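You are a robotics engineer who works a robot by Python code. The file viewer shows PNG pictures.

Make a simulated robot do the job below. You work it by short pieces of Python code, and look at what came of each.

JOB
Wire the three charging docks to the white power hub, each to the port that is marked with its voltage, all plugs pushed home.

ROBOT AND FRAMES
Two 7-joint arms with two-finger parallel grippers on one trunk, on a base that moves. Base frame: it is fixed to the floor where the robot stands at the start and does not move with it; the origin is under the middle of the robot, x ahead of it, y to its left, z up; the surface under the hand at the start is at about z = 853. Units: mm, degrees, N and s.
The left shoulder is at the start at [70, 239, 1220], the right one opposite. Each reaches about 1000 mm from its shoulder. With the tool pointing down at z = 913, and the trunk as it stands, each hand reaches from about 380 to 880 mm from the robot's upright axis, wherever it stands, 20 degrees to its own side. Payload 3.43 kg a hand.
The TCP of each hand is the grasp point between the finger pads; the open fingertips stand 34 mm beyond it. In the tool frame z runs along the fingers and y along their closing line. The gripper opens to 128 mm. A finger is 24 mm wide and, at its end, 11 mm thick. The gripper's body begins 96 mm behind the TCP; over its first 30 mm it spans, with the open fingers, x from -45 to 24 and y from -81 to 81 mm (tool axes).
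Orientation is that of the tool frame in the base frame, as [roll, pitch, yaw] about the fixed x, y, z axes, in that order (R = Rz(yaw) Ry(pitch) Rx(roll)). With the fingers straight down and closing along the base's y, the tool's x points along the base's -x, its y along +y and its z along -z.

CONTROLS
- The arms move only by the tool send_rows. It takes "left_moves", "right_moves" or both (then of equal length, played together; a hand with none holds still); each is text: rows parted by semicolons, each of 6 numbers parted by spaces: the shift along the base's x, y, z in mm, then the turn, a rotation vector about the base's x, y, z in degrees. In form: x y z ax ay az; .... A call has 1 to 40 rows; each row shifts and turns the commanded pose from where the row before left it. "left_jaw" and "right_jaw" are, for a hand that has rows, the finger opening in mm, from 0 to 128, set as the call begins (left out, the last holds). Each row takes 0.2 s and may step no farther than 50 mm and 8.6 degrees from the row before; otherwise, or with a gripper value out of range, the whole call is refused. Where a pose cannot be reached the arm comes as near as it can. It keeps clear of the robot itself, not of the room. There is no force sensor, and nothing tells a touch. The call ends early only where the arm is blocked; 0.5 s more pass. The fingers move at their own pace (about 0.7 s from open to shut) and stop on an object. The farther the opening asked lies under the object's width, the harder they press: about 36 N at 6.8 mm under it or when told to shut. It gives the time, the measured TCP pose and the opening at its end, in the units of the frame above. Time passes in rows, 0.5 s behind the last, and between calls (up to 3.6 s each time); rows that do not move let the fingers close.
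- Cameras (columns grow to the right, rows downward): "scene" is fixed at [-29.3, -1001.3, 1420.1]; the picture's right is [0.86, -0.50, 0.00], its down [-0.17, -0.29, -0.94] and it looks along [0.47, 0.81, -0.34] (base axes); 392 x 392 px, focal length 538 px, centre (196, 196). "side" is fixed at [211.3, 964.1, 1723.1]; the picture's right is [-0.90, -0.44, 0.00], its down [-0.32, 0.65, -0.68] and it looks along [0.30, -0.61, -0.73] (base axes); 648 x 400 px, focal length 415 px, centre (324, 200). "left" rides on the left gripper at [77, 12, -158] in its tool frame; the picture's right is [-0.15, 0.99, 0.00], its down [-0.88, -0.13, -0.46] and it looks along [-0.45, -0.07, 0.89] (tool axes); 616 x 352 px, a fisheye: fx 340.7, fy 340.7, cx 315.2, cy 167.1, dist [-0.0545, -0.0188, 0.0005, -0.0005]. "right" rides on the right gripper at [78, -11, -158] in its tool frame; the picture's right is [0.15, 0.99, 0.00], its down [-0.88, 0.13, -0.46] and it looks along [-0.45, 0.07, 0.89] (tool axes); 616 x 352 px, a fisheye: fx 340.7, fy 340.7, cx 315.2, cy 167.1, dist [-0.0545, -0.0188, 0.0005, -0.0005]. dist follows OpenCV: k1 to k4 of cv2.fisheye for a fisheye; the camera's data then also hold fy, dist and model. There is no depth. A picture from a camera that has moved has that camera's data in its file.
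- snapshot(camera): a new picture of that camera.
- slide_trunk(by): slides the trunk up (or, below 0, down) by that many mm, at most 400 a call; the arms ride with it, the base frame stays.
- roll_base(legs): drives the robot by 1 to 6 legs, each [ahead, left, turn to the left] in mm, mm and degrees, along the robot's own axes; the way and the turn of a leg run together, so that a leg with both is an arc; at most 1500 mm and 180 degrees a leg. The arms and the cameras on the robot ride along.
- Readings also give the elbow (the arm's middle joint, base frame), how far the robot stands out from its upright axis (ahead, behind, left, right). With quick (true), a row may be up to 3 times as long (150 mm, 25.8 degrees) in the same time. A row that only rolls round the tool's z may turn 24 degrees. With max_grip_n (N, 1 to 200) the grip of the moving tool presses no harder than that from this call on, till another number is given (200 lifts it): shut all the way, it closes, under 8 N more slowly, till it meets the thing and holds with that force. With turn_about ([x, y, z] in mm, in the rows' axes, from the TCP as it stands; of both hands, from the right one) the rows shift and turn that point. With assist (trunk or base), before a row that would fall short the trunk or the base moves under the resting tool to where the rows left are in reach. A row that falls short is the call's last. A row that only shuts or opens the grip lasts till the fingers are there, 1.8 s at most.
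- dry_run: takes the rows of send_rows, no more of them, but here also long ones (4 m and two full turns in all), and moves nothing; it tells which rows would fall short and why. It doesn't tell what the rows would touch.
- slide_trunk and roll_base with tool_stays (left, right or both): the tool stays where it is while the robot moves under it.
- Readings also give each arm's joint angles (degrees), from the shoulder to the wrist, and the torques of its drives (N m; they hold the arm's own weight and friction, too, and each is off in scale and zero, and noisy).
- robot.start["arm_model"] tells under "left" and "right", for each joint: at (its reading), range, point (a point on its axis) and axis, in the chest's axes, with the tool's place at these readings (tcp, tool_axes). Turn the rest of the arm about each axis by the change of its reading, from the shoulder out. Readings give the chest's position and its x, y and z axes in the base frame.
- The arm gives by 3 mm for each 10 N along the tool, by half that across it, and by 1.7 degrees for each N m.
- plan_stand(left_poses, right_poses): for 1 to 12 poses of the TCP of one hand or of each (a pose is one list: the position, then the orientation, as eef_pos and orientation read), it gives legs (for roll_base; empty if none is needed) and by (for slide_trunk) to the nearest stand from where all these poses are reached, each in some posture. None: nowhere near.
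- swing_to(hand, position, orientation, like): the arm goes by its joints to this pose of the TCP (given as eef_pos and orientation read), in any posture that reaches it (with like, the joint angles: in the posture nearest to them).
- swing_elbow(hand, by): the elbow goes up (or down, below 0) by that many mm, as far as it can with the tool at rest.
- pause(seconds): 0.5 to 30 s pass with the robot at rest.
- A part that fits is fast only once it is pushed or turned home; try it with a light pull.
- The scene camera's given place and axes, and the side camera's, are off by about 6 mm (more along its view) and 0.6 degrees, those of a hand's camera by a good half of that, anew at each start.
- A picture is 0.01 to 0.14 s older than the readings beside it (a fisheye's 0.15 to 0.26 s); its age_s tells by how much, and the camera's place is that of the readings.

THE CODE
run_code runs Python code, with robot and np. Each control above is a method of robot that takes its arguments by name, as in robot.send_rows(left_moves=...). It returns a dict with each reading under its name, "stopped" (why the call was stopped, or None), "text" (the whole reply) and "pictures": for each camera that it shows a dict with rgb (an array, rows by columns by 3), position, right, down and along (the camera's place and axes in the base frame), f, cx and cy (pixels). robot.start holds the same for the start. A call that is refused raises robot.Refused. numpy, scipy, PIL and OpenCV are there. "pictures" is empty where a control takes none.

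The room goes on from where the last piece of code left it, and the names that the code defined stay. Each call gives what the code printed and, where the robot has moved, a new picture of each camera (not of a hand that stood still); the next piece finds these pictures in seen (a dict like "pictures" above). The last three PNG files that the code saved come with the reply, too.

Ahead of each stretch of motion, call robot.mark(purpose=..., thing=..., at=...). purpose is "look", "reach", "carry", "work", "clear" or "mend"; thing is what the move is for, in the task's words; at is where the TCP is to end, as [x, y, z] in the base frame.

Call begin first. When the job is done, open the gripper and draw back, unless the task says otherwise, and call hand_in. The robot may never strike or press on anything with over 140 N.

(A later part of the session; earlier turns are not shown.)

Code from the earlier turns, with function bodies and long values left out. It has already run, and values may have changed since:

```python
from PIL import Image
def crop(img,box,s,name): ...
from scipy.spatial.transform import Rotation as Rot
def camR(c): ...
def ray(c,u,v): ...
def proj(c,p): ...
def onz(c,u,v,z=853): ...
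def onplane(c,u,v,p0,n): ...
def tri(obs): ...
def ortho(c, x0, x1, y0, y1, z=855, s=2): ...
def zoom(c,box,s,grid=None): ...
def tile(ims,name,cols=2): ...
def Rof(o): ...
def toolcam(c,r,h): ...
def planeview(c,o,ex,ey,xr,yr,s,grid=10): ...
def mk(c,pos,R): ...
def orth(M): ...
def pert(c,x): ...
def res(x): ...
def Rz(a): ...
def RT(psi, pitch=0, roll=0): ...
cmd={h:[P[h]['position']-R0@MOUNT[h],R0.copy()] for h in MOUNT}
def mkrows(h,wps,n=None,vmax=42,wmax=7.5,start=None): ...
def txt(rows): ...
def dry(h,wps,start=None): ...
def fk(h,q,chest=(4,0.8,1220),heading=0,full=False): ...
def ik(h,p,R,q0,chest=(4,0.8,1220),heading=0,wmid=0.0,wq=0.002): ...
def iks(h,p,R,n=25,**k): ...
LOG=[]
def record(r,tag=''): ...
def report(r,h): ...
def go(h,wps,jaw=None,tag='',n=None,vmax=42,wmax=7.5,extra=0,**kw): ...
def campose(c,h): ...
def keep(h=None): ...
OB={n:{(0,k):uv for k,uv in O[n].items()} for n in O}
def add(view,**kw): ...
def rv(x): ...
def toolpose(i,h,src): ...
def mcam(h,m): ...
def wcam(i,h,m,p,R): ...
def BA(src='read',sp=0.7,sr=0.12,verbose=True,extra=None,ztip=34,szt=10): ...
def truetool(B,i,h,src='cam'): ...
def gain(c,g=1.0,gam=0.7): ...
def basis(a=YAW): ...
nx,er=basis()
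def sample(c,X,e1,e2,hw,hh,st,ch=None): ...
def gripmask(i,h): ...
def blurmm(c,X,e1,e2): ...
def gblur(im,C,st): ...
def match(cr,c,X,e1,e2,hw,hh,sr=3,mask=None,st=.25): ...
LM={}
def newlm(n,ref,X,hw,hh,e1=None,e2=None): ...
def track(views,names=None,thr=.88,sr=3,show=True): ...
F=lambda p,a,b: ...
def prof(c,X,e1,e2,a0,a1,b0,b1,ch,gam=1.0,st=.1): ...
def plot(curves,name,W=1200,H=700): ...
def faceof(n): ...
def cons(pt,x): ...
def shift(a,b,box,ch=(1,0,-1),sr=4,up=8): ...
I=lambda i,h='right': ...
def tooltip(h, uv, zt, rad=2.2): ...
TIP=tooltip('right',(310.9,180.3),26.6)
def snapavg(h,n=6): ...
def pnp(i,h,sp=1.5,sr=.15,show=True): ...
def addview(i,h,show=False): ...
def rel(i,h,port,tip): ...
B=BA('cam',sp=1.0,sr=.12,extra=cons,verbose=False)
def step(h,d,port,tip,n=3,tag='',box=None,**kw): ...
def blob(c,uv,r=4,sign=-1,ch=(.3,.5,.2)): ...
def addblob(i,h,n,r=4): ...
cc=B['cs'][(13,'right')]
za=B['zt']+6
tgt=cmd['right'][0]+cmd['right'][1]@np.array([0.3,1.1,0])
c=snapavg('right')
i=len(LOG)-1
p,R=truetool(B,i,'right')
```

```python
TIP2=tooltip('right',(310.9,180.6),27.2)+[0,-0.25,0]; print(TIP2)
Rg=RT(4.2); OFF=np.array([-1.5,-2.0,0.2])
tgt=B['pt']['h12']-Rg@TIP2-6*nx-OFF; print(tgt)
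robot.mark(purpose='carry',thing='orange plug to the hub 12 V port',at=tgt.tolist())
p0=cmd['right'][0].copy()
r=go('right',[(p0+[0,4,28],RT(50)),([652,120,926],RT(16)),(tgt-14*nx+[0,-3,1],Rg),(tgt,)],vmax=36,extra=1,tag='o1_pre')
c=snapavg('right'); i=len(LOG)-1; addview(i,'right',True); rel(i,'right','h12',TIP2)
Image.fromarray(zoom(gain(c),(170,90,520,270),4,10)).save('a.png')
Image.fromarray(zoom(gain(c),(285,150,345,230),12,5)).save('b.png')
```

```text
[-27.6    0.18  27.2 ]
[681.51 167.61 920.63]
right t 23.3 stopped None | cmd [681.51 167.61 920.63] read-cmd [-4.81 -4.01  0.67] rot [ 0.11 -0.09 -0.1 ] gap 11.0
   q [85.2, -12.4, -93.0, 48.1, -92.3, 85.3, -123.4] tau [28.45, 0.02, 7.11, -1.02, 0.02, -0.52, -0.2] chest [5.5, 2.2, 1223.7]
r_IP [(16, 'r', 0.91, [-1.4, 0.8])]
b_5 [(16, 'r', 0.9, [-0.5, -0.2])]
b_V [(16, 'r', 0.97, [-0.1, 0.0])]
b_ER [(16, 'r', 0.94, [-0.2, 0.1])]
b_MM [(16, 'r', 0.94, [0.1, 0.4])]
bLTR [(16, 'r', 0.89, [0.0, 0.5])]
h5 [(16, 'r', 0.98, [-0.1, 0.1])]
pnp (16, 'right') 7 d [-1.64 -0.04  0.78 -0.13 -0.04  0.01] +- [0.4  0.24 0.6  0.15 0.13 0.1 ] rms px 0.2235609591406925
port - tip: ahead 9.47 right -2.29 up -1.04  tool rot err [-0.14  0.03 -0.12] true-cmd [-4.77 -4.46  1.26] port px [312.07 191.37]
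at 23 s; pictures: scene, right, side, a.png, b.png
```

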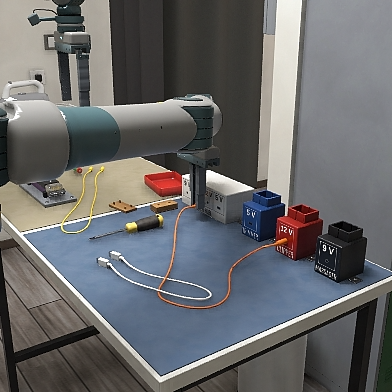

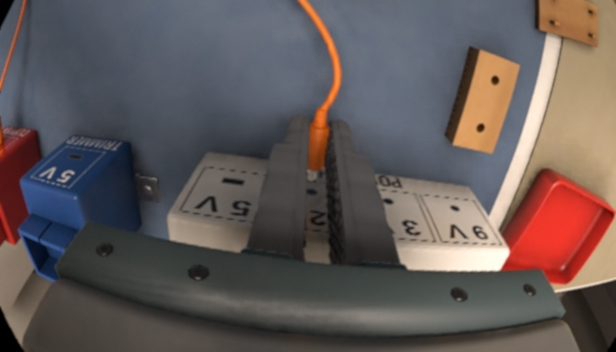

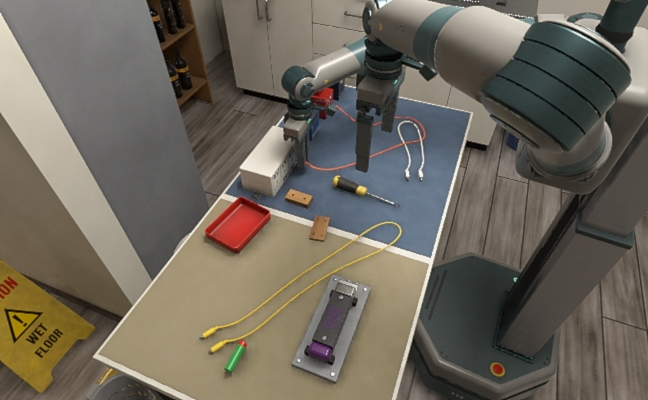

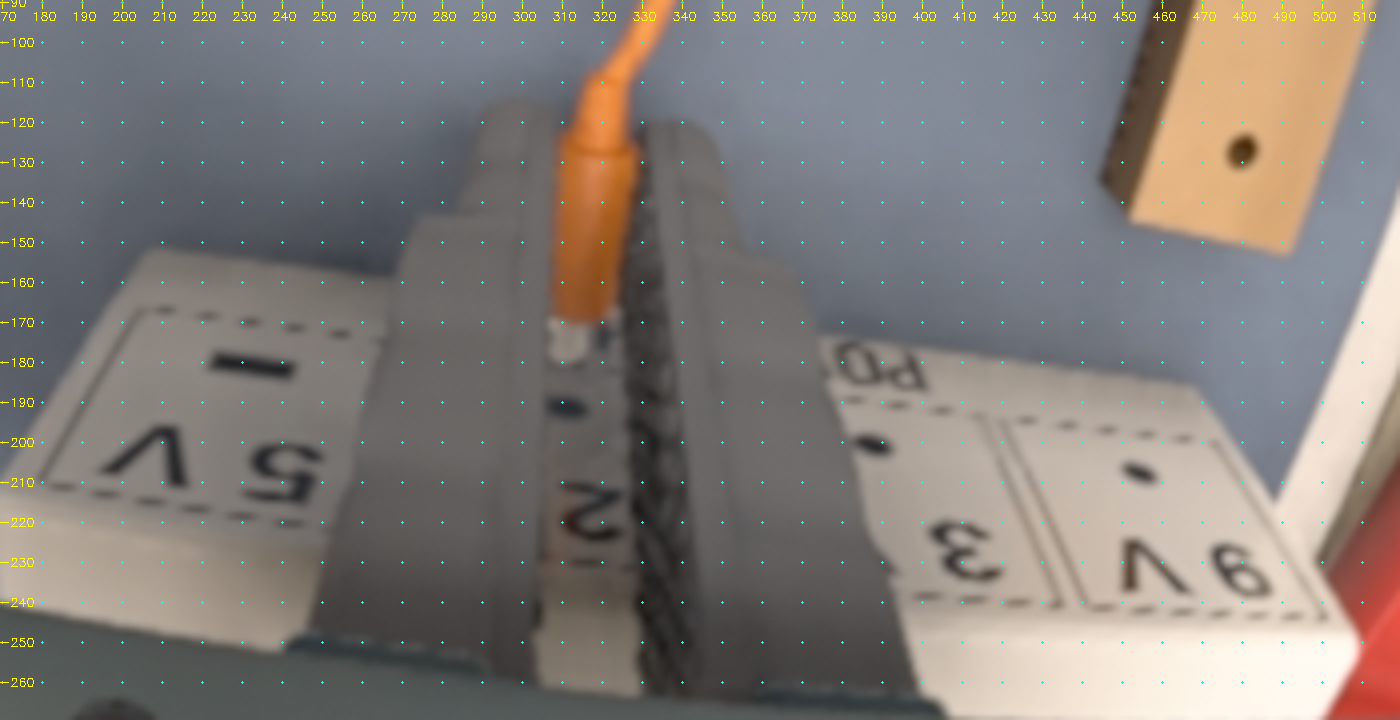

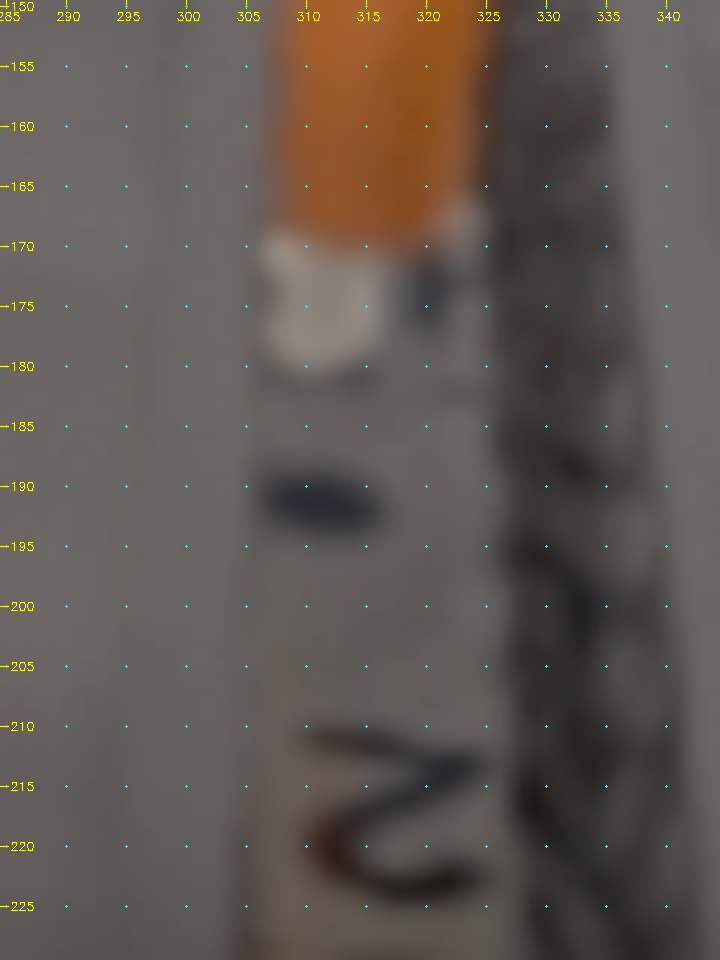

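```python
v16=(16,'right'); OB['r_IP'].pop(v16,None)
for n in('w1','w2'): addblob(16,'right',n,6)
for n in('h3','h9','h12'): addblob(16,'right',n,6)
OB['h12'][v16]=(311.2,191.4)
pnp(16,'right')
ph=B['pt']['h12']
for n,uv in(('h9',OB['h9'][v16]),('h5',blob(LOG[16]['pics']['right'],(232.5,180.7),13))):
    for v in list(OB[n]):
        if v[1]=='right' and v!=v16: OB[n].pop(v)
    newlm(n,v16,onplane(B['cs'][v16],*uv,B['pt'][n],nx),9 if n=='h5' else 7,7); OB[n][v16]=tuple(uv); print(n,uv)
newlm('h_5',v16,F(ph,41,-26),7,10); newlm('h_V5',v16,F(ph,59,-26),8,10); newlm('h_3',v16,F(ph,-59,-26),7,10); newlm('h_V9',v16,F(ph,-91,-26),8,10); newlm('h_9',v16,F(ph,-109,-26),7,10)
for n in OB:
    for k in(7,8,9,10,11): OB[n].pop((k,'right'),None)
track([(0,'right'),(0,'left'),(1,'right'),(5,'right'),(6,'right'),(12,'right'),(0,'scene')],['h9','h5','h_5','h_V5','h_3','h_V9','h_9'])
import time; t0=time.time(); B=BA('cam',sp=1.6,sr=.15,extra=cons); print(time.time()-t0)
for n in('r12','b5','k9','h5','h12','h3','h9'): print(n,B['pt'][n])
rel(16,'right','h12',TIP2); rel(12,'right','r12',TIP)
for k in(4,15): p,R=truetool(B,k,'right'); print(k,'axis tool z',p[2]-(B['zt']+6))
```

```text
w1 [493.72  79.99] [494.7  79.6]
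w2 [479.52 127.76] [480.3 127.2]
h3 [387.5  200.57] [387.6 200.8]
h9 [453.46 207.73] [454.4 207.8]
h12 [312.07 191.37] [311.2 191.5]
pnp (16, 'right') 11 d [-1.31  0.12  0.11 -0.29 -0.1  -0.09] +- [0.15 0.23 0.19 0.1  0.15 0.05] rms px 0.2648979560231483
h9 (np.float64(454.38500199197085), np.float64(207.8400907112868))
h5 (np.float64(232.77139992173744), np.float64(181.04265310115437))
h9 [(0, 'r', 0.99, [-1.0, 0.8]), (0, 'l', 0.97, [-0.6, -0.8]), (5, 'r', 0.89, [-0.4, 0.1])]
h5 [(0, 'r', 0.93, [0.7, -0.3]), (0, 'l', 0.96, [0.8, -0.0]), (5, 'r', 0.98, [0.2, -0.2]), (6, 'r', 0.98, [-0.0, -0.0]), (12, 'r', 0.97, [-0.2, 0.2])]
h_5 [(6, 'r', 0.96, [1.2, -0.1])]
h_V5 [(0, 'r', 0.92, [0.5, -1.2]), (6, 'r', 0.96, [0.9, -0.4]), (12, 'r', 0.96, [1.0, -0.3])]
h_3 [(0, 'l', 0.91, [-1.5, 0.1]), (5, 'r', 0.94, [-0.8, 0.3])]
h_V9 [(0, 'r', 0.97, [-0.8, 0.3]), (0, 'l', 0.96, [-1.1, -0.4]), (5, 'r', 0.97, [-0.2, 0.3])]
h_9 [(0, 'l', 0.93, [-1.6, -1.4])]
cam cost 63.64932525935105 n 650 table,halfw,ztip,dgap [854.76  11.12  30.24   0.43] +- [1.78 0.17 1.94 0.26]
 mount left [-3.96  0.76  0.38  0.03  0.19 -0.35] +- [0.86 0.86 1.82 0.2  0.22 0.16]
 mount right [-2.87 -0.37  3.35  0.06 -0.42 -0.07] +- [0.66 0.5  1.74 0.13 0.14 0.11]
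  (0, 'left') [ 0.97  0.74  0.64 -0.01  0.05  0.08]
  (0, 'right') [-0.64 -0.05  0.18  0.01  0.02 -0.01]
  (1, 'right') [ 0.72  1.09 -0.44  0.03  0.    0.01]
  (12, 'right') [ 0.11  0.45 -0.26 -0.04  0.01  0.08]
  (13, 'right') [ 0.53 -1.1  -0.4  -0.14  0.03 -0.15]
  (15, 'right') [ 2.93 -0.41 -1.04  0.06  0.02 -0.11]
  (16, 'right') [-1.46  0.25  0.47 -0.1  -0.06  0.02]
  (2, 'right') [-0.17 -0.16  2.42  0.01 -0.05 -0.  ]
  (3, 'right') [-0.38 -0.11  0.13  0.04  0.06  0.1 ]
  (4, 'right') [-0.36 -0.75 -1.26  0.06 -0.01 -0.01]
  (5, 'right') [-0.56  0.71  0.04 -0.02  0.01  0.09]
  (6, 'right') [-0.9  -0.04 -0.82  0.06 -0.01 -0.03]
  big r12 {(0, 'scene'): [-0.0, 0.0], (0, 'right'): [0.3, -0.5], (1, 'right'): [0.6, 0.2], (5, 'right'): [0.3, 0.1], (6, 'right'): [-1.0, 0.1]}
  big WA {(0, 'scene'): [0.1, -0.2], (0, 'left'): [-0.4, -0.0], (0, 'side'): [-0.3, 1.2]}
22.82749891281128
r12 [ 736.76 -136.15  894.18]
b5 [727.23 -11.74 894.13]
k9 [ 746.09 -261.13  894.17]
h5 [717.4  117.91 893.94]
h12 [713.67 168.07 893.91]
h3 [709.93 217.95 893.91]
h9 [706.08 268.16 893.9 ]
port - tip: ahead 9.40 right -1.78 up -0.46  tool rot err [-0.1   0.01 -0.11] true-cmd [-4.59 -4.17  0.95] port px [311.36 191.55]
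port - tip: ahead -8.36 right 0.44 up -0.67  tool rot err [ 0.11 -0.3   0.09] true-cmd [ 1.05 -0.69 -0.3 ] port px [312.31 165.81]
4 axis tool z 26.764111036426925
15 axis tool z 26.7269929140424
at 23 s; pictures: none, as the robot has not moved
```

```python
robot.mark(purpose='work',thing='orange plug into the hub 12 V port',at=(cmd['right'][0]+18*nx-1.8*er).tolist())
def step(h,d,port,tip,n=3,tag='',box=None,blobs=(),**kw):
    r=go(h,[(cmd[h][0]+d,)],n=n,extra=1,tag=tag,**kw)
    c=snapavg(h); i=len(LOG)-1; addview(i,h)
    if blobs:
        for b in blobs: addblob(i,h,b,6)
        pnp(i,h)
    rel(i,h,port,tip)
    tile([zoom(gain(LOG[k]['pics'][h]),box or (295,125,340,230),9,5) for k in(i-1,i)],'a.png'); return i
i=step('right',6.2*nx-1.8*er+[0,0,-0.35],'h12',TIP2,n=2,tag='o1_pre2',blobs=('w1','w2'))
```

```text
right t 24.4 stopped None | cmd [687.56 169.87 920.28] read-cmd [-3.76 -4.07  0.02] rot [ 0.09  0.11 -0.  ] gap 11.0
   q [85.1, -13.9, -92.9, 44.6, -92.1, 85.2, -125.5] tau [28.95, -0.19, 5.67, -0.93, -0.05, -0.5, -0.25] chest [4.9, 1.5, 1224.0]
pnp (17, 'right') 12 d [-0.03 -0.45  0.36  0.05 -0.08  0.06] +- [0.1  0.12 0.16 0.06 0.14 0.05] rms px 0.11544751155365433
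w1 [493.54  69.56] [493.6  69.5]
w2 [479.48 118.03] [479.6 117.7]
pnp (17, 'right') 14 d [-0.01 -0.42  0.31  0.04 -0.13  0.04] +- [0.1  0.11 0.12 0.06 0.13 0.04] rms px 0.11516657553168844
port - tip: ahead 2.52 right 1.19 up 0.41  tool rot err [ 0.15  0.04 -0.08] true-cmd [-3.99 -3.09  0.43] port px [308.13 182.3 ]
at 24 s; pictures: scene, right, side, a.png
```

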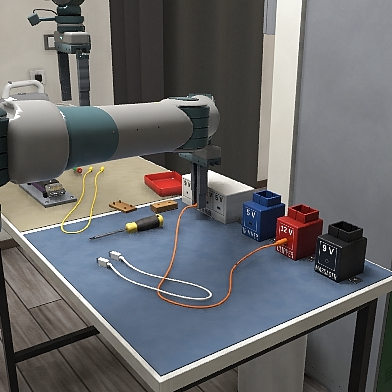

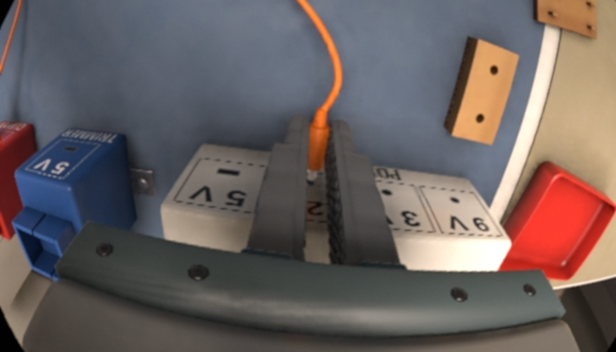

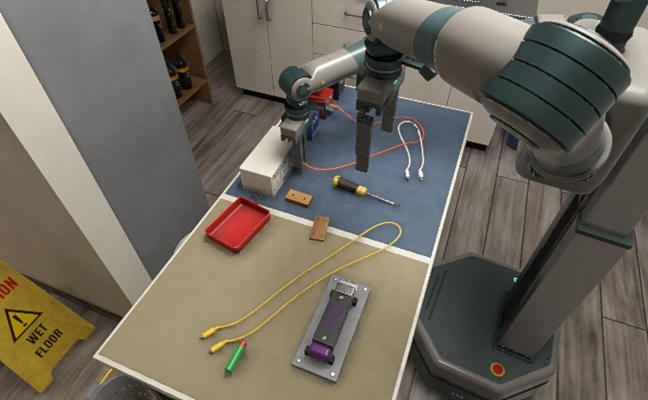

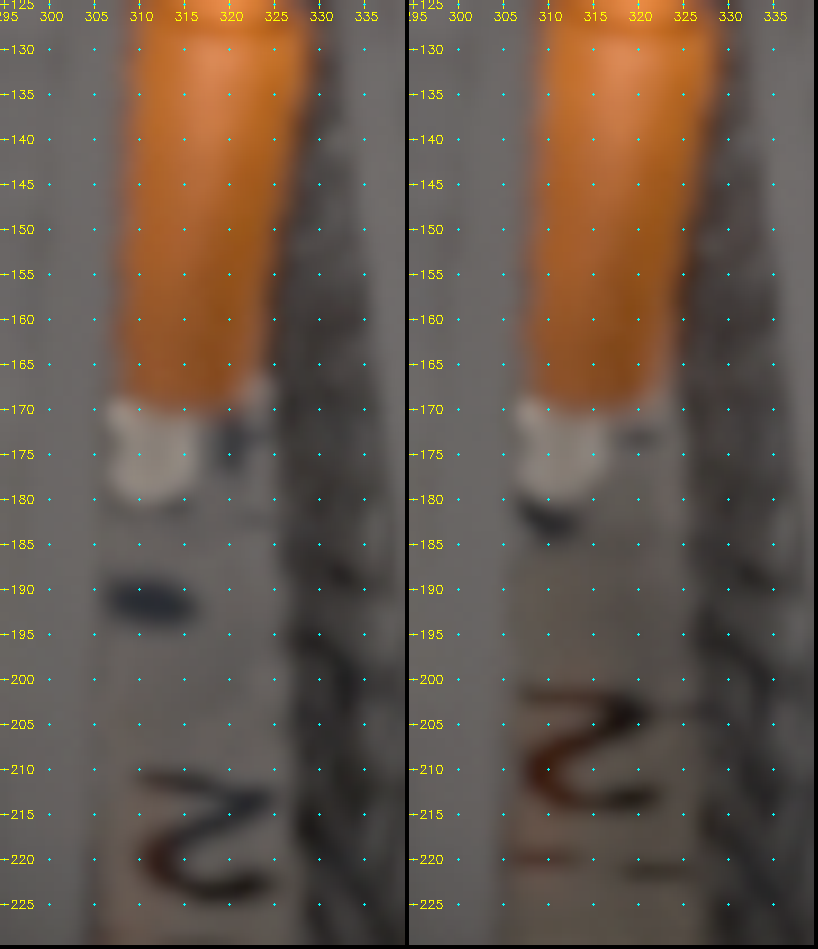

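```python
def rowsgo(h,rows,tag='',**kw):
    rows=np.array([np.r_[r_,np.zeros(6-len(r_))] for r_ in rows],float)
    r=robot.send_rows(**{h+'_moves':txt(rows)},**kw)
    for q in rows: cmd[h]=[cmd[h][0]+q[:3],rv(q[3:])@cmd[h][1]]
    if r['stopped']: print(r['text'])
    report(r,h); record(r,tag); return r
def look(h,port,tip,blobs=(),box=None):
    c=snapavg(h); i=len(LOG)-1; addview(i,h)
    if blobs:
        for b in blobs: addblob(i,h,b,6)
        pnp(i,h)
    d=rel(i,h,port,tip); j=max(k for k in range(i) if h in LOG[k]['pics'])
    tile([zoom(gain(LOG[k]['pics'][h]),box or (295,125,340,230),9,5) for k in(j,i)],'a.png'); return d
Z=np.zeros(3); UP=np.array([0,0,1.])
rowsgo('right',[1.05*er+0.35*UP+0.4*nx,1.3*nx,2.2*nx,2.6*nx,Z],tag='o1_in1'); look('right','h12',TIP2,('w1','w2'))
```

```text
right t 25.6 stopped None | cmd [694.12 169.31 920.63] read-cmd [-6.62 -4.11  1.17] rot [-0.12  0.29 -0.2 ] gap 11.0
   q [85.1, -15.0, -92.8, 41.4, -91.9, 85.5, -127.5] tau [28.15, -0.38, 5.18, -1.6, -0.73, -1.98, -0.27] chest [3.9, 2.1, 1223.4]
pnp (18, 'right') 11 d [-1.13 -0.28  0.86  0.19 -0.11  0.07] +- [0.11 0.12 0.16 0.07 0.16 0.05] rms px 0.11334674173067968
w1 [495.93  63.39] [496.1  63.4]
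w2 [482.35 111.91] [482.5 111.7]
pnp (18, 'right') 13 d [-1.12 -0.27  0.82  0.19 -0.15  0.06] +- [0.1  0.11 0.13 0.07 0.14 0.04] rms px 0.10795125964302035
port - tip: ahead -1.95 right -0.08 up -0.16  tool rot err [ 0.05  0.12 -0.21] true-cmd [-5.97 -3.34  0.69] port px [311.18 175.83]
at 26 s; pictures: scene, right, side, a.png
```

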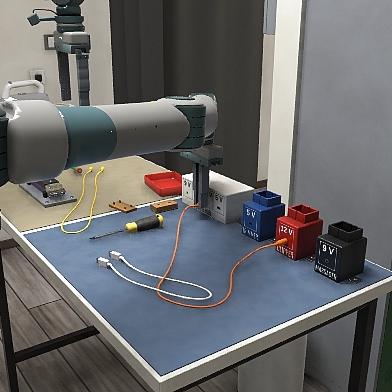

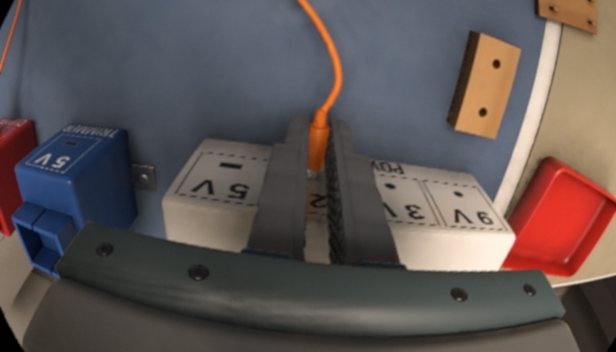

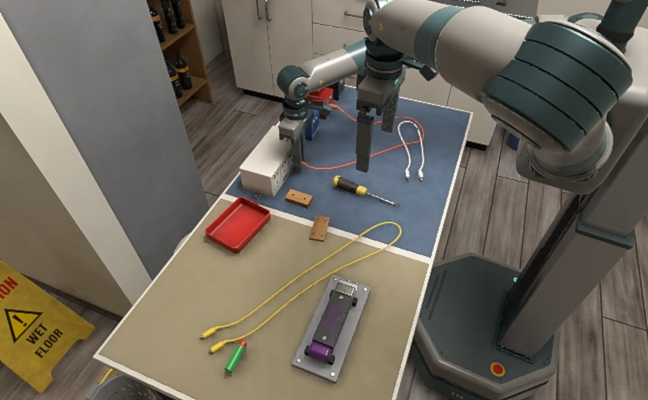

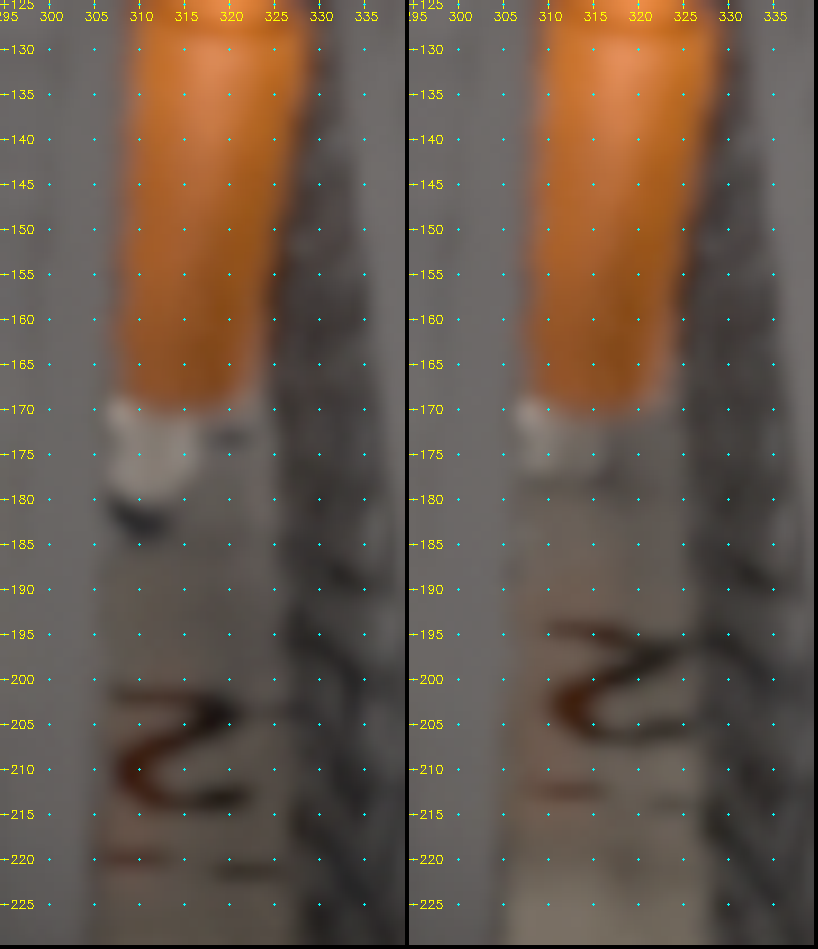

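```python
rowsgo('right',[3*nx,3.5*nx,3.5*nx,2.2*nx,Z],tag='o1_in2'); look('right','h12',TIP2,('w1','w2'))
```

```text
right t 26.9 stopped None | cmd [706.29 170.23 920.63] read-cmd [-10.69  -3.13  -0.63] rot [-0.29  1.18 -0.2 ] gap 11.0
   q [84.8, -17.9, -92.6, 33.8, -91.2, 86.2, -132.3] tau [32.68, 2.1, 4.55, -4.02, -2.64, -5.46, -0.3] chest [1.9, 1.3, 1224.1]
pnp (19, 'right') 12 d [-0.59 -0.16  0.5   0.32 -0.16  0.02] +- [0.1  0.12 0.15 0.07 0.17 0.05] rms px 0.1260264035325406
w1 [497.12  53.76] [497.4  53.8]
w2 [484.43 102.46] [484.6 102.2]
pnp (19, 'right') 14 d [-0.59 -0.16  0.44  0.32 -0.24  0.01] +- [0.1  0.12 0.13 0.07 0.15 0.04] rms px 0.12058354465133636
port - tip: ahead -9.22 right 0.02 up -0.19  tool rot err [-0.15  0.95 -0.17] true-cmd [-10.49  -3.54   1.13] port px [312.7  165.21]
at 27 s; pictures: scene, right, side, a.png
```

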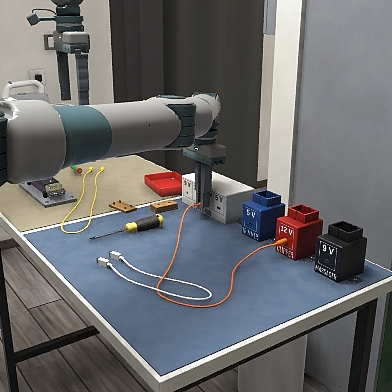

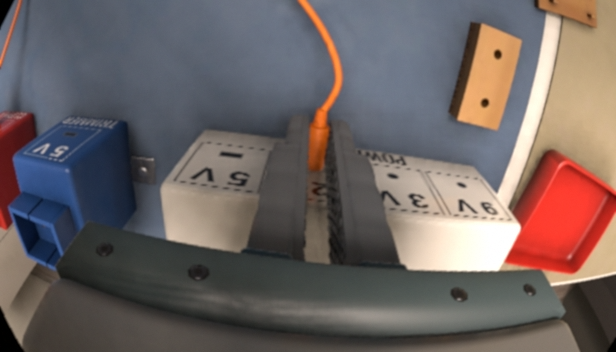

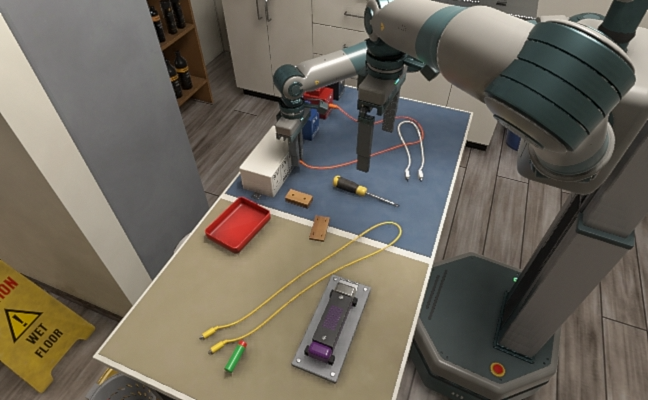

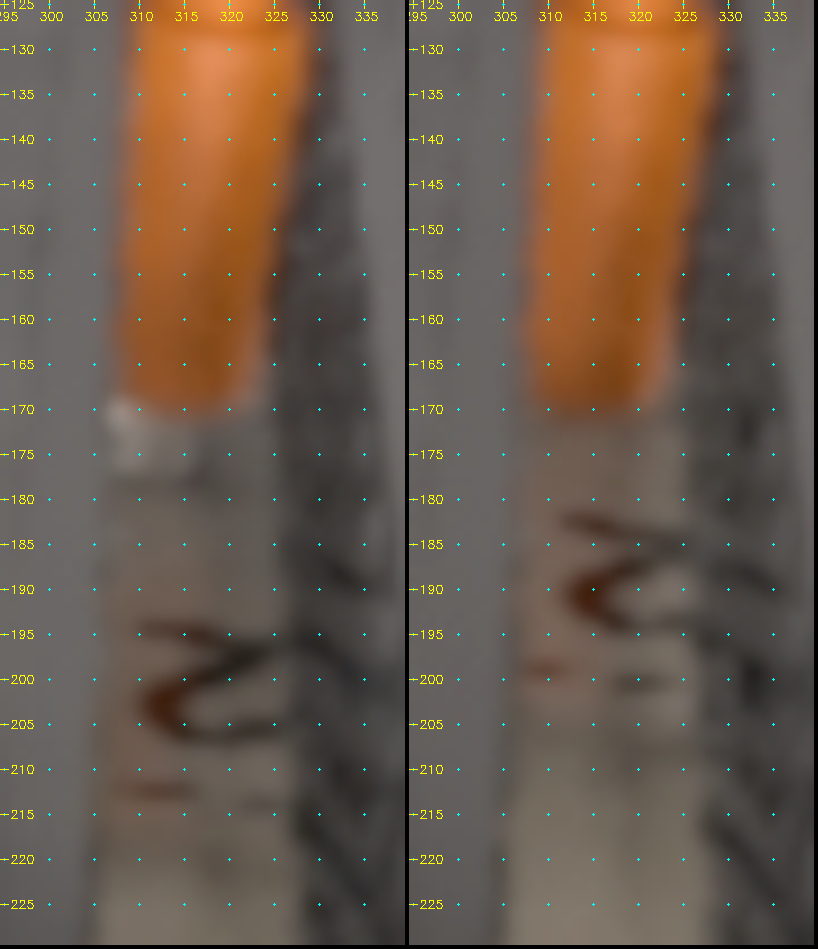

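```python
rowsgo('right',[-3.5*nx,-3.5*nx,-2.8*nx,Z],tag='o1_pull'); look('right','h12',TIP2,('w1','w2'))
```

```text
right t 27.9 stopped None | cmd [696.51 169.49 920.63] read-cmd [-0.91 -2.49  0.17] rot [ 0.   0.  -0.1] gap 11.0
   q [85.2, -15.6, -92.8, 39.6, -91.9, 85.3, -128.7] tau [27.96, -0.76, 5.13, 0.25, 0.29, -0.64, -0.23] chest [5.6, 2.0, 1223.7]
pnp (20, 'right') 11 d [-0.88 -0.33 -0.9   0.14  0.03  0.01] +- [0.1  0.12 0.16 0.07 0.13 0.05] rms px 0.1375616562701091
w1 [498.05  53.48] [498.   53.6]
w2 [484.91 102.15] [484.9 102.2]
pnp (20, 'right') 13 d [-0.89 -0.34 -0.89  0.14  0.04  0.02] +- [0.1  0.11 0.13 0.07 0.11 0.04] rms px 0.1273246363660728
port - tip: ahead -9.20 right 0.01 up -0.35  tool rot err [ 0.12  0.05 -0.15] true-cmd [-1.16 -2.95  0.85] port px [312.72 165.22]
at 28 s; pictures: scene, side, a.png
```

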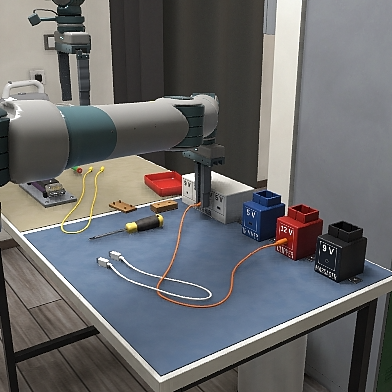

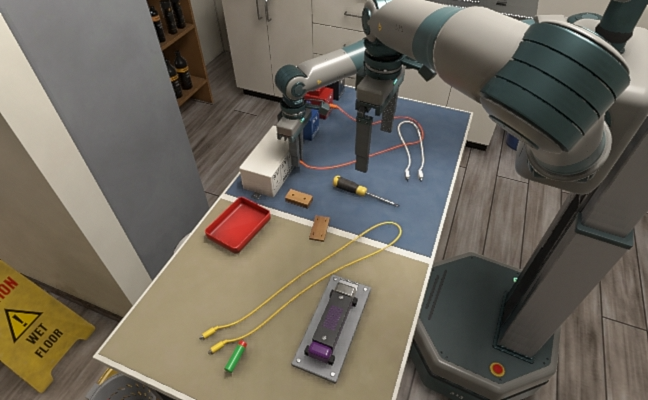

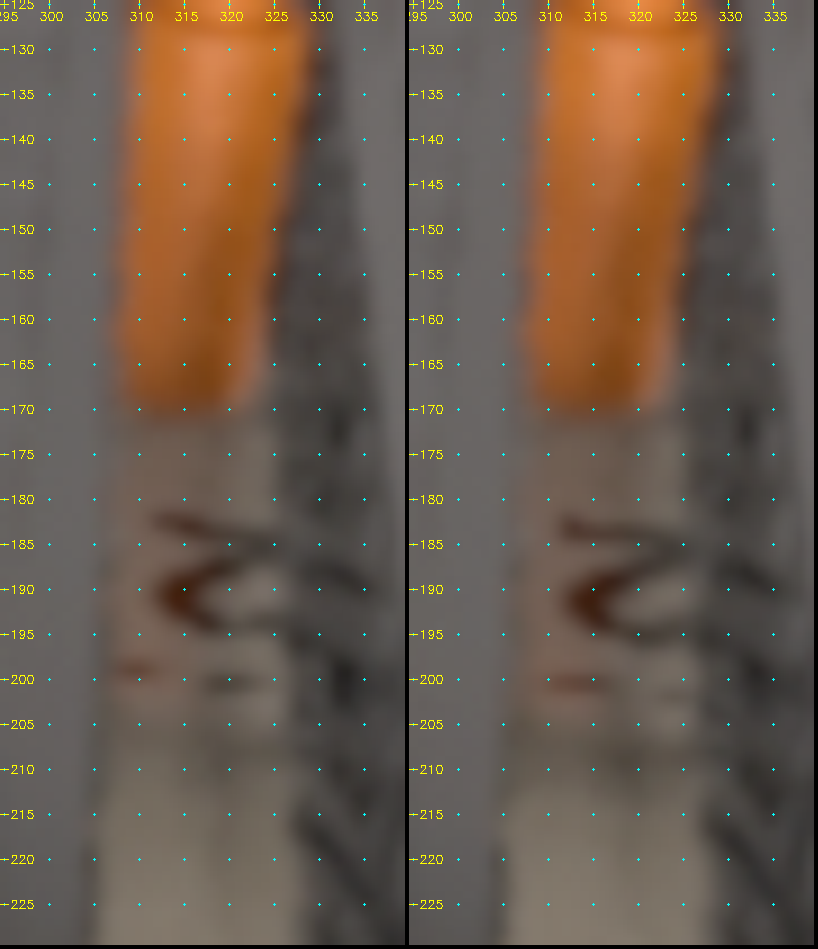

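```python
rowsgo('right',[-1.8*nx,Z],tag='o1_pull2'); look('right','h12',TIP2,('w1','w2'))
def fixedavg(k,n=6):
    ims=[robot.snapshot(camera=k)['pictures'][k] for _ in range(n)]
    c=dict(B['cs'][(0,k)]); c['rgb']=np.mean([i['rgb'] for i in ims],0).round().astype(np.uint8); return c
sc,sd_=fixedavg('scene'),fixedavg('side')
Image.fromarray(ortho(sd_,280,780,-380,330,z=858,s=2)).save('a.png')
Image.fromarray(zoom(sc,(80,180,310,320),6)).save('b.png')
```

```text
right t 28.4 stopped None | cmd [694.72 169.36 920.63] read-cmd [ 0.58 -2.46 -0.03] rot [ 0.03 -0.4  -0.3 ] gap 11.0
   q [85.2, -15.0, -92.9, 41.2, -92.2, 84.9, -127.7] tau [26.32, -2.36, 5.68, 1.43, 1.44, 0.56, -0.15] chest [6.1, 2.2, 1224.0]
pnp (21, 'right') 11 d [-0.32 -0.34  0.6   0.15  0.01  0.1 ] +- [0.1  0.12 0.16 0.07 0.13 0.05] rms px 0.13707503227193218
w1 [498.58  53.47] [498.6  53.7]
w2 [485.25 102.15] [485.3 102.1]
pnp (21, 'right') 13 d [-0.33 -0.36  0.61  0.16  0.01  0.11] +- [0.1  0.11 0.13 0.07 0.11 0.04] rms px 0.13243626710452186
port - tip: ahead -9.12 right -0.00 up -0.37  tool rot err [ 0.15 -0.42 -0.18] true-cmd [ 0.33 -2.84  0.64] port px [312.71 165.37]
at 28 s; pictures: scene, side, a.png, b.png
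```

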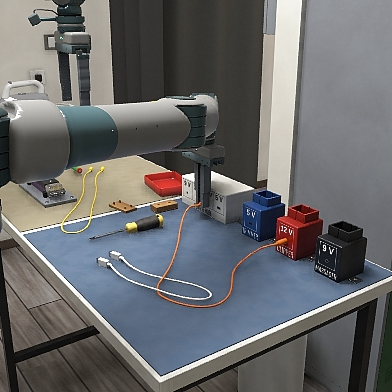

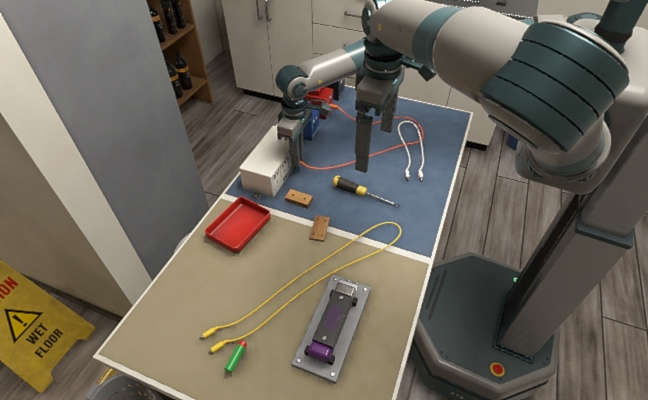

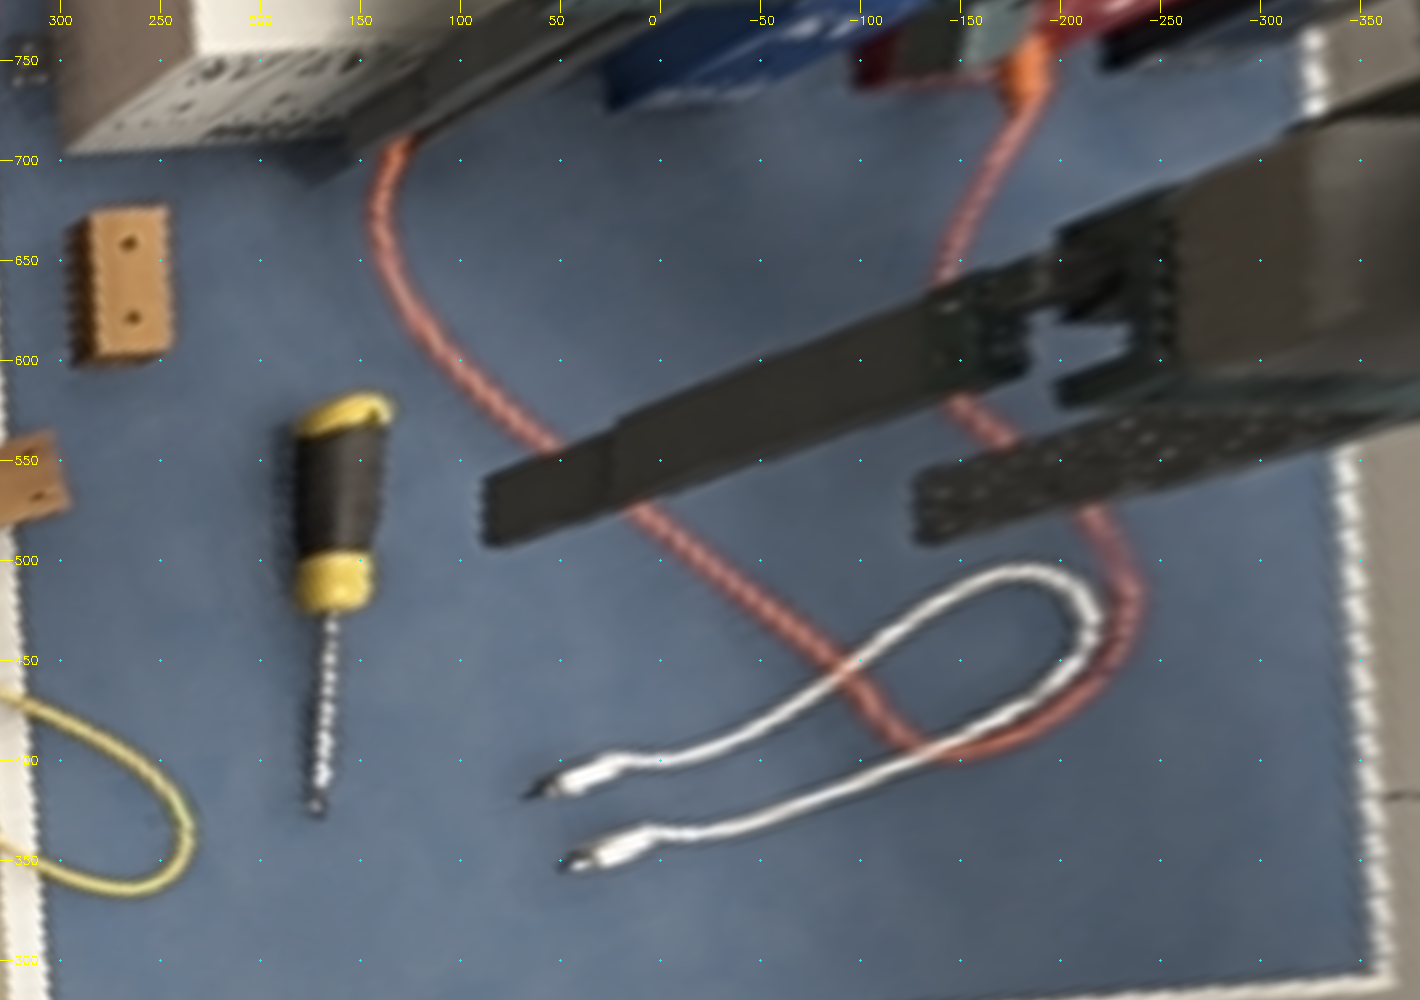

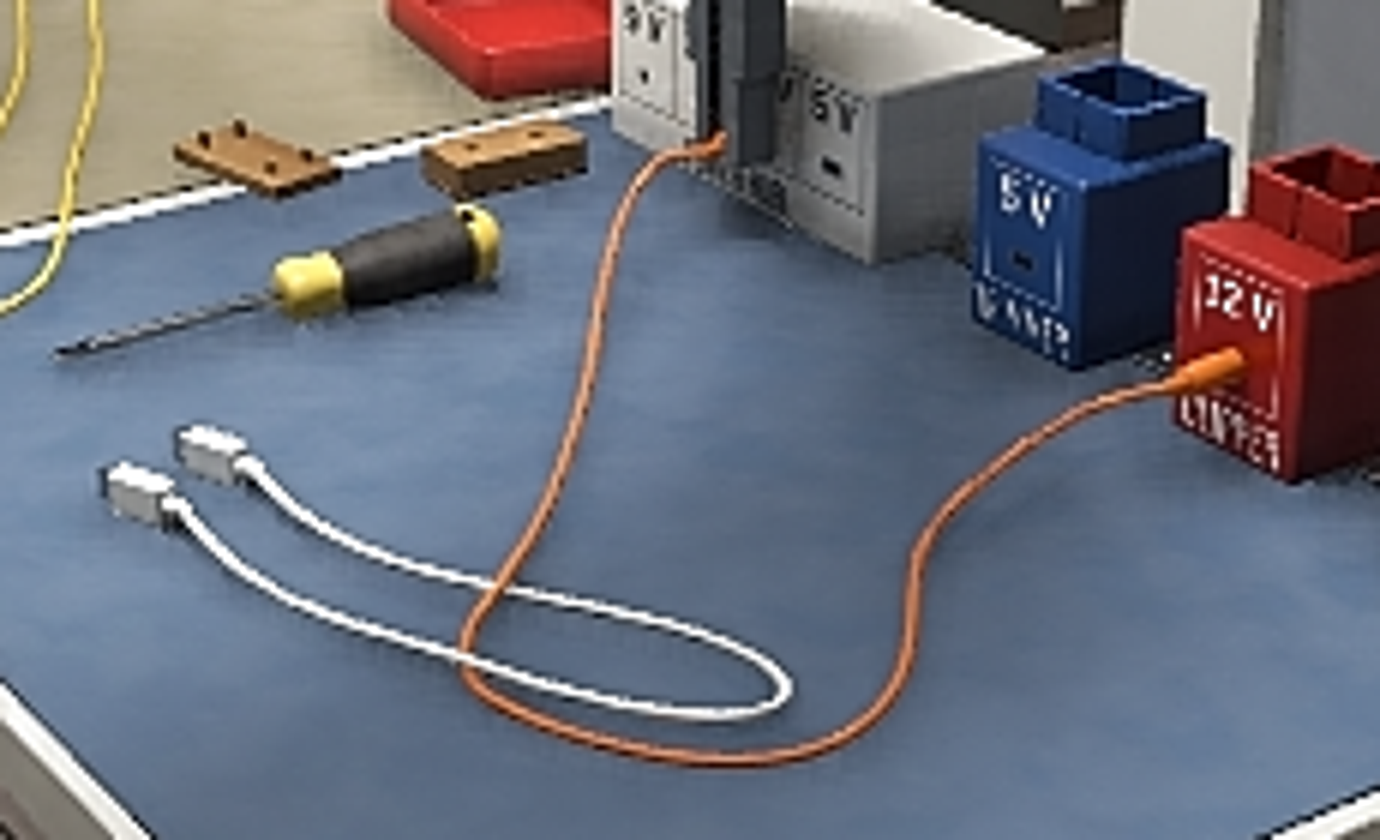

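```python
p0=cmd['right'][0].copy()
retreat=[(p0-6*nx+[0,0,35],),([620,60,1080],RT(0)),([520,-150,1210],RT(-5)),([450,-340,1240],RT(-15))]
rows,_=mkrows('right',retreat,vmax=48); print(len(rows)); print(robot.dry_run(right_moves=txt(rows))['text'])
qL=np.array(LOG[-1]['r']['left_joint angles'])
for p,a in(((400,150,1100),60),((410,200,1150),45),((420,220,1200),30)):
    q,e=ik('left',np.array(p,float),RT(a),np.array([95,35,-100,125,-90,90,-20.]),chest=(5,1,1224)); print(p,a,q.round(0),e)
    for t in np.linspace(0,1,9):
        pp,RR,J=fk('left',qL+t*(q-qL),chest=(5,1,1224),full=True); print('   ',pp.round(0),'wrist',J[5].round(0),'elbow',J[3].round(0),'tool z',RR[:,2].round(1))
for nm,uv in dict(leg1=(8,330),leg2=(365,330)).items(): print(nm,[onz(sc,*uv,z).round(0) for z in(0,200,400,600)])
```

```text
17
every row is in reach
(400, 150, 1100) 60 [106.  40. -87. 136. -72.  90. -24.] 2.501204477158466e-05
    [ 406.  322. 1201.] wrist [ 405.  322. 1437.] elbow [ 166.  551. 1504.] tool z [ 0.  0. -1.]
    [ 501.  383. 1232.] wrist [ 370.  410. 1427.] elbow [  96.  607. 1445.] tool z [ 0.6 -0.1 -0.8]
    [ 554.  405. 1291.] wrist [ 348.  465. 1389.] elbow [  63.  646. 1363.] tool z [ 0.9 -0.3 -0.4]
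    [ 557.  367. 1348.] wrist [ 351.  480. 1342.] elbow [  75.  665. 1278.] tool z [ 0.9 -0.5  0. ]
    [ 509.  276. 1379.] wrist [ 375.  456. 1306.] elbow [ 126.  665. 1211.] tool z [ 0.6 -0.8  0.3]
    [ 421.  170. 1354.] wrist [ 405.  398. 1293.] elbow [ 205.  645. 1179.] tool z [ 0.1 -1.   0.3]
    [ 339.  101. 1265.] wrist [ 424.  317. 1302.] elbow [ 290.  607. 1189.] tool z [-0.4 -0.9 -0.2]
    [ 324.   99. 1151.] wrist [ 422.  230. 1322.] elbow [ 363.  553. 1242.] tool z [-0.4 -0.6 -0.7]
    [ 400.  150. 1100.] wrist [ 400.  150. 1336.] elbow [ 406.  488. 1325.] tool z [ 0. -0. -1.]
(410, 200, 1150) 45 [109.  47. -82. 132. -65.  97. -47.] 6.121942786790957e-05
    [ 406.  322. 1201.] wrist [ 405.  322. 1437.] elbow [ 166.  551. 1504.] tool z [ 0.  0. -1.]
    [ 503.  378. 1244.] wrist [ 369.  406. 1436.] elbow [  94.  603. 1451.] tool z [ 0.6 -0.1 -0.8]
    [ 553.  402. 1318.] wrist [ 344.  464. 1408.] elbow [  58.  641. 1376.] tool z [ 0.9 -0.3 -0.4]
    [ 548.  373. 1387.] wrist [ 342.  487. 1369.] elbow [  63.  662. 1296.] tool z [ 0.9 -0.5  0.1]
    [ 494.  296. 1419.] wrist [ 363.  474. 1338.] elbow [ 106.  667. 1232.] tool z [ 0.6 -0.8  0.3]
    [ 410.  203. 1390.] wrist [ 393.  429. 1327.] elbow [ 176.  655. 1199.] tool z [ 0.1 -1.   0.3]
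    [ 341.  141. 1298.] wrist [ 417.  361. 1338.] elbow [ 255.  627. 1206.] tool z [-0.3 -0.9 -0.2]
    [ 337.  144. 1190.] wrist [ 424.  280. 1362.] elbow [ 324.  585. 1253.] tool z [-0.4 -0.6 -0.7]
    [ 410.  200. 1150.] wrist [ 410.  200. 1386.] elbow [ 367.  531. 1331.] tool z [ 0. -0. -1.]
(420, 220, 1200) 30 [110.  48. -76. 127. -61. 104. -66.] 8.865460252887885e-05
    [ 406.  322. 1201.] wrist [ 405.  322. 1437.] elbow [ 166.  551. 1504.] tool z [ 0.  0. -1.]
    [ 508.  375. 1255.] wrist [ 369.  407. 1443.] elbow [  93.  602. 1452.] tool z [ 0.6 -0.1 -0.8]
    [ 556.  402. 1344.] wrist [ 343.  467. 1421.] elbow [  56.  640. 1378.] tool z [ 0.9 -0.3 -0.3]
    [ 544.  380. 1423.] wrist [ 340.  495. 1388.] elbow [  60.  662. 1300.] tool z [ 0.9 -0.5  0.1]
    [ 484.  312. 1457.] wrist [ 361.  489. 1361.] elbow [ 102.  667. 1237.] tool z [ 0.5 -0.8  0.4]
    [ 404.  226. 1426.] wrist [ 394.  451. 1354.] elbow [ 170.  656. 1205.] tool z [ 0.  -1.   0.3]
    [ 344.  167. 1334.] wrist [ 422.  386. 1370.] elbow [ 248.  630. 1213.] tool z [-0.3 -0.9 -0.2]
    [ 350.  166. 1231.] wrist [ 432.  306. 1402.] elbow [ 316.  590. 1261.] tool z [-0.4 -0.6 -0.7]
    [ 420.  220. 1200.] wrist [ 420.  220. 1436.] elbow [ 357.  538. 1339.] tool z [ 0. -0. -1.]
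leg1 [array([ 317., 1222.,    0.]), array([269., 908., 200.]), array([220., 595., 400.]), array([171., 281., 600.])]
leg2 [array([1723.,  397.,    0.]), array([1476.,  200.,  200.]), array([1230.,    2.,  400.]), array([ 983., -196.,  600.])]
at 28 s; pictures: scene, side
```

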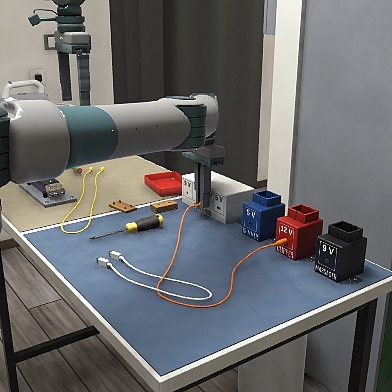

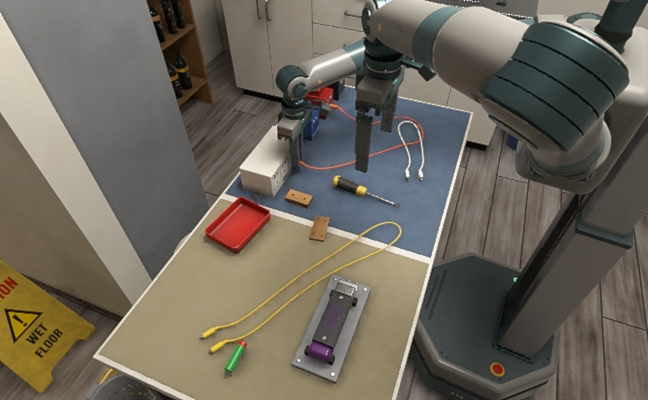

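```python
robot.mark(purpose='clear',thing='orange plug in the hub 12 V port',at=[450,-340,1240])
r=robot.send_rows(right_moves='0 0 0 0 0 0',right_jaw=32)
r=go('right',retreat,vmax=48,tag='right_park')
pL=np.array([425,215,1005.]); RL=RT(15)
q,e=ik('left',pL,RL,np.array([95,35,-100,125,-90,90,-60.]),chest=r['chest position']); print(q,e)
eul=lambda R:Rot.from_matrix(R).as_euler('xyz',degrees=True).tolist()
robot.mark(purpose='reach',thing='white cable plug',at=[385,40,900])
r=robot.swing_to(hand='left',position=pL.tolist(),orientation=eul(RL),like=q.tolist())
cmd['left']=[pL,RL]; report(r,'left'); record(r,'left_swing'); print(r['text'])
```

```text
right t 34.0 stopped None | cmd [ 450. -340. 1240.] read-cmd [-2.5  0.2  0.6] rot [-0.24  0.27  0.  ] gap 32.0
   q [123.3, 61.1, -88.6, 116.9, -60.8, 109.2, -103.9] tau [15.91, -6.99, 6.4, -4.72, -0.1, -0.55, -0.23] chest [3.2, -0.1, 1223.5]
[ 97.39  50.42 -95.7  135.98 -86.72  86.64 -79.76] 5.0179298922940215e-05
left t 41.0 stopped None | cmd [ 425.  215. 1005.] read-cmd [-0.7  0.3 -0.4] rot [-0.03  0.1   0.2 ] gap 127.8
   q [96.2, 50.4, -93.6, 136.8, -86.6, 87.9, -78.6] tau [20.03, -0.43, 8.86, 0.22, 0.1, 0.22, 0.01] chest [3.9, 0.0, 1222.2]
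time_s: 41.0
left_eef_pos: [424.3, 215.3, 1004.6]
left_orientation: [-180.0, -0.1, -164.8]
left_finger_gap: 127.8
left_joint angles: [96.2, 50.4, -93.6, 136.8, -86.6, 87.9, -78.6]
left_joint torques: [20.03, -0.43, 8.86, 0.22, 0.1, 0.22, 0.01]
left_elbow: [366.3, 548.1, 1251.6]
right_eef_pos: [447.8, -340.1, 1240.9]
right_orientation: [-179.7, -0.2, 165.0]
right_finger_gap: 32.0
right_joint angles: [123.5, 61.0, -88.5, 116.8, -60.6, 109.4, -103.9]
right_joint torques: [15.78, -7.17, 6.77, -4.95, -0.13, -0.47, -0.18]
right_elbow: [268.0, -597.2, 1351.7]
trunk travel left (down, up): [-704.0, 236.0]
robot x, y, heading: [-0.8, 0.5, 0.0]
stands out: [501.0, 299.0, 619.0, 672.0]
chest position: [3.9, 0.0, 1222.2]
chest axes: [[1.0, 0.0, -0.0033], [0.0, 1.0, 0.0004], [0.0033, -0.0004, 1.0]]
at 41 s; pictures: scene, right, left, side
```

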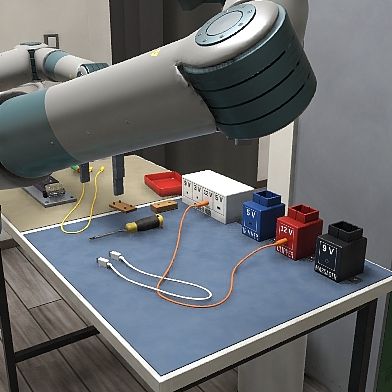

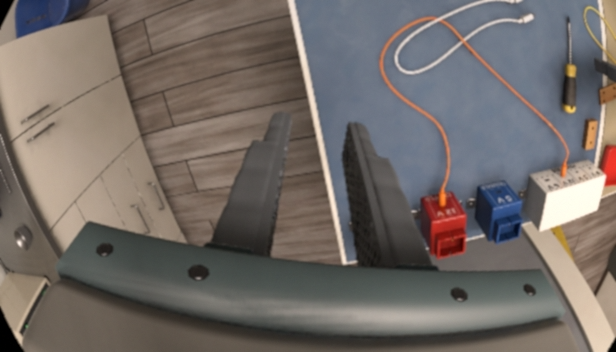

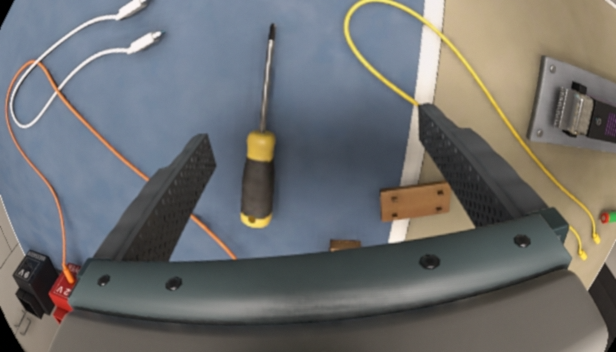

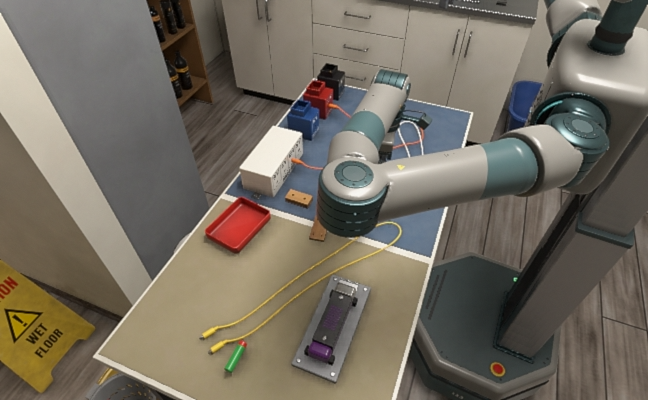

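```python
c=snapavg('left',10); i=len(LOG)-1; print(i); addview(i,'left',True)
u=proj(B['cs'][(i,'left')],B['pt']['WA']); print(u,proj(B['cs'][(i,'left')],B['pt']['WB']))
x0,y0=int(u[0])-50,max(int(u[1])-60,0)
Image.fromarray(zoom(c,(x0,y0,x0+100,y0+90),12,10)).save('a.png')
Image.fromarray(zoom(c,(0,0,616,352),2)).save('b.png')
```

```text
23
r_V [(23, 'l', 0.95, [0.3, 0.1])]
k_9 [(23, 'l', 0.98, [0.5, 0.2])]
k_V [(23, 'l', 0.96, [0.2, -0.3])]
k_MA [(23, 'l', 0.97, [-1.0, 0.0])]
k_ER [(23, 'l', 0.95, [-0.2, -0.1])]
pnp (23, 'left') 5 d [ 0.8   0.46  0.57 -0.04 -0.02  0.05] +- [1.42 1.27 1.19 0.12 0.14 0.12] rms px 0.12822813271014202
[148.81  41.81] [133.02   6.76]
at 41 s; pictures: a.png, b.png
```

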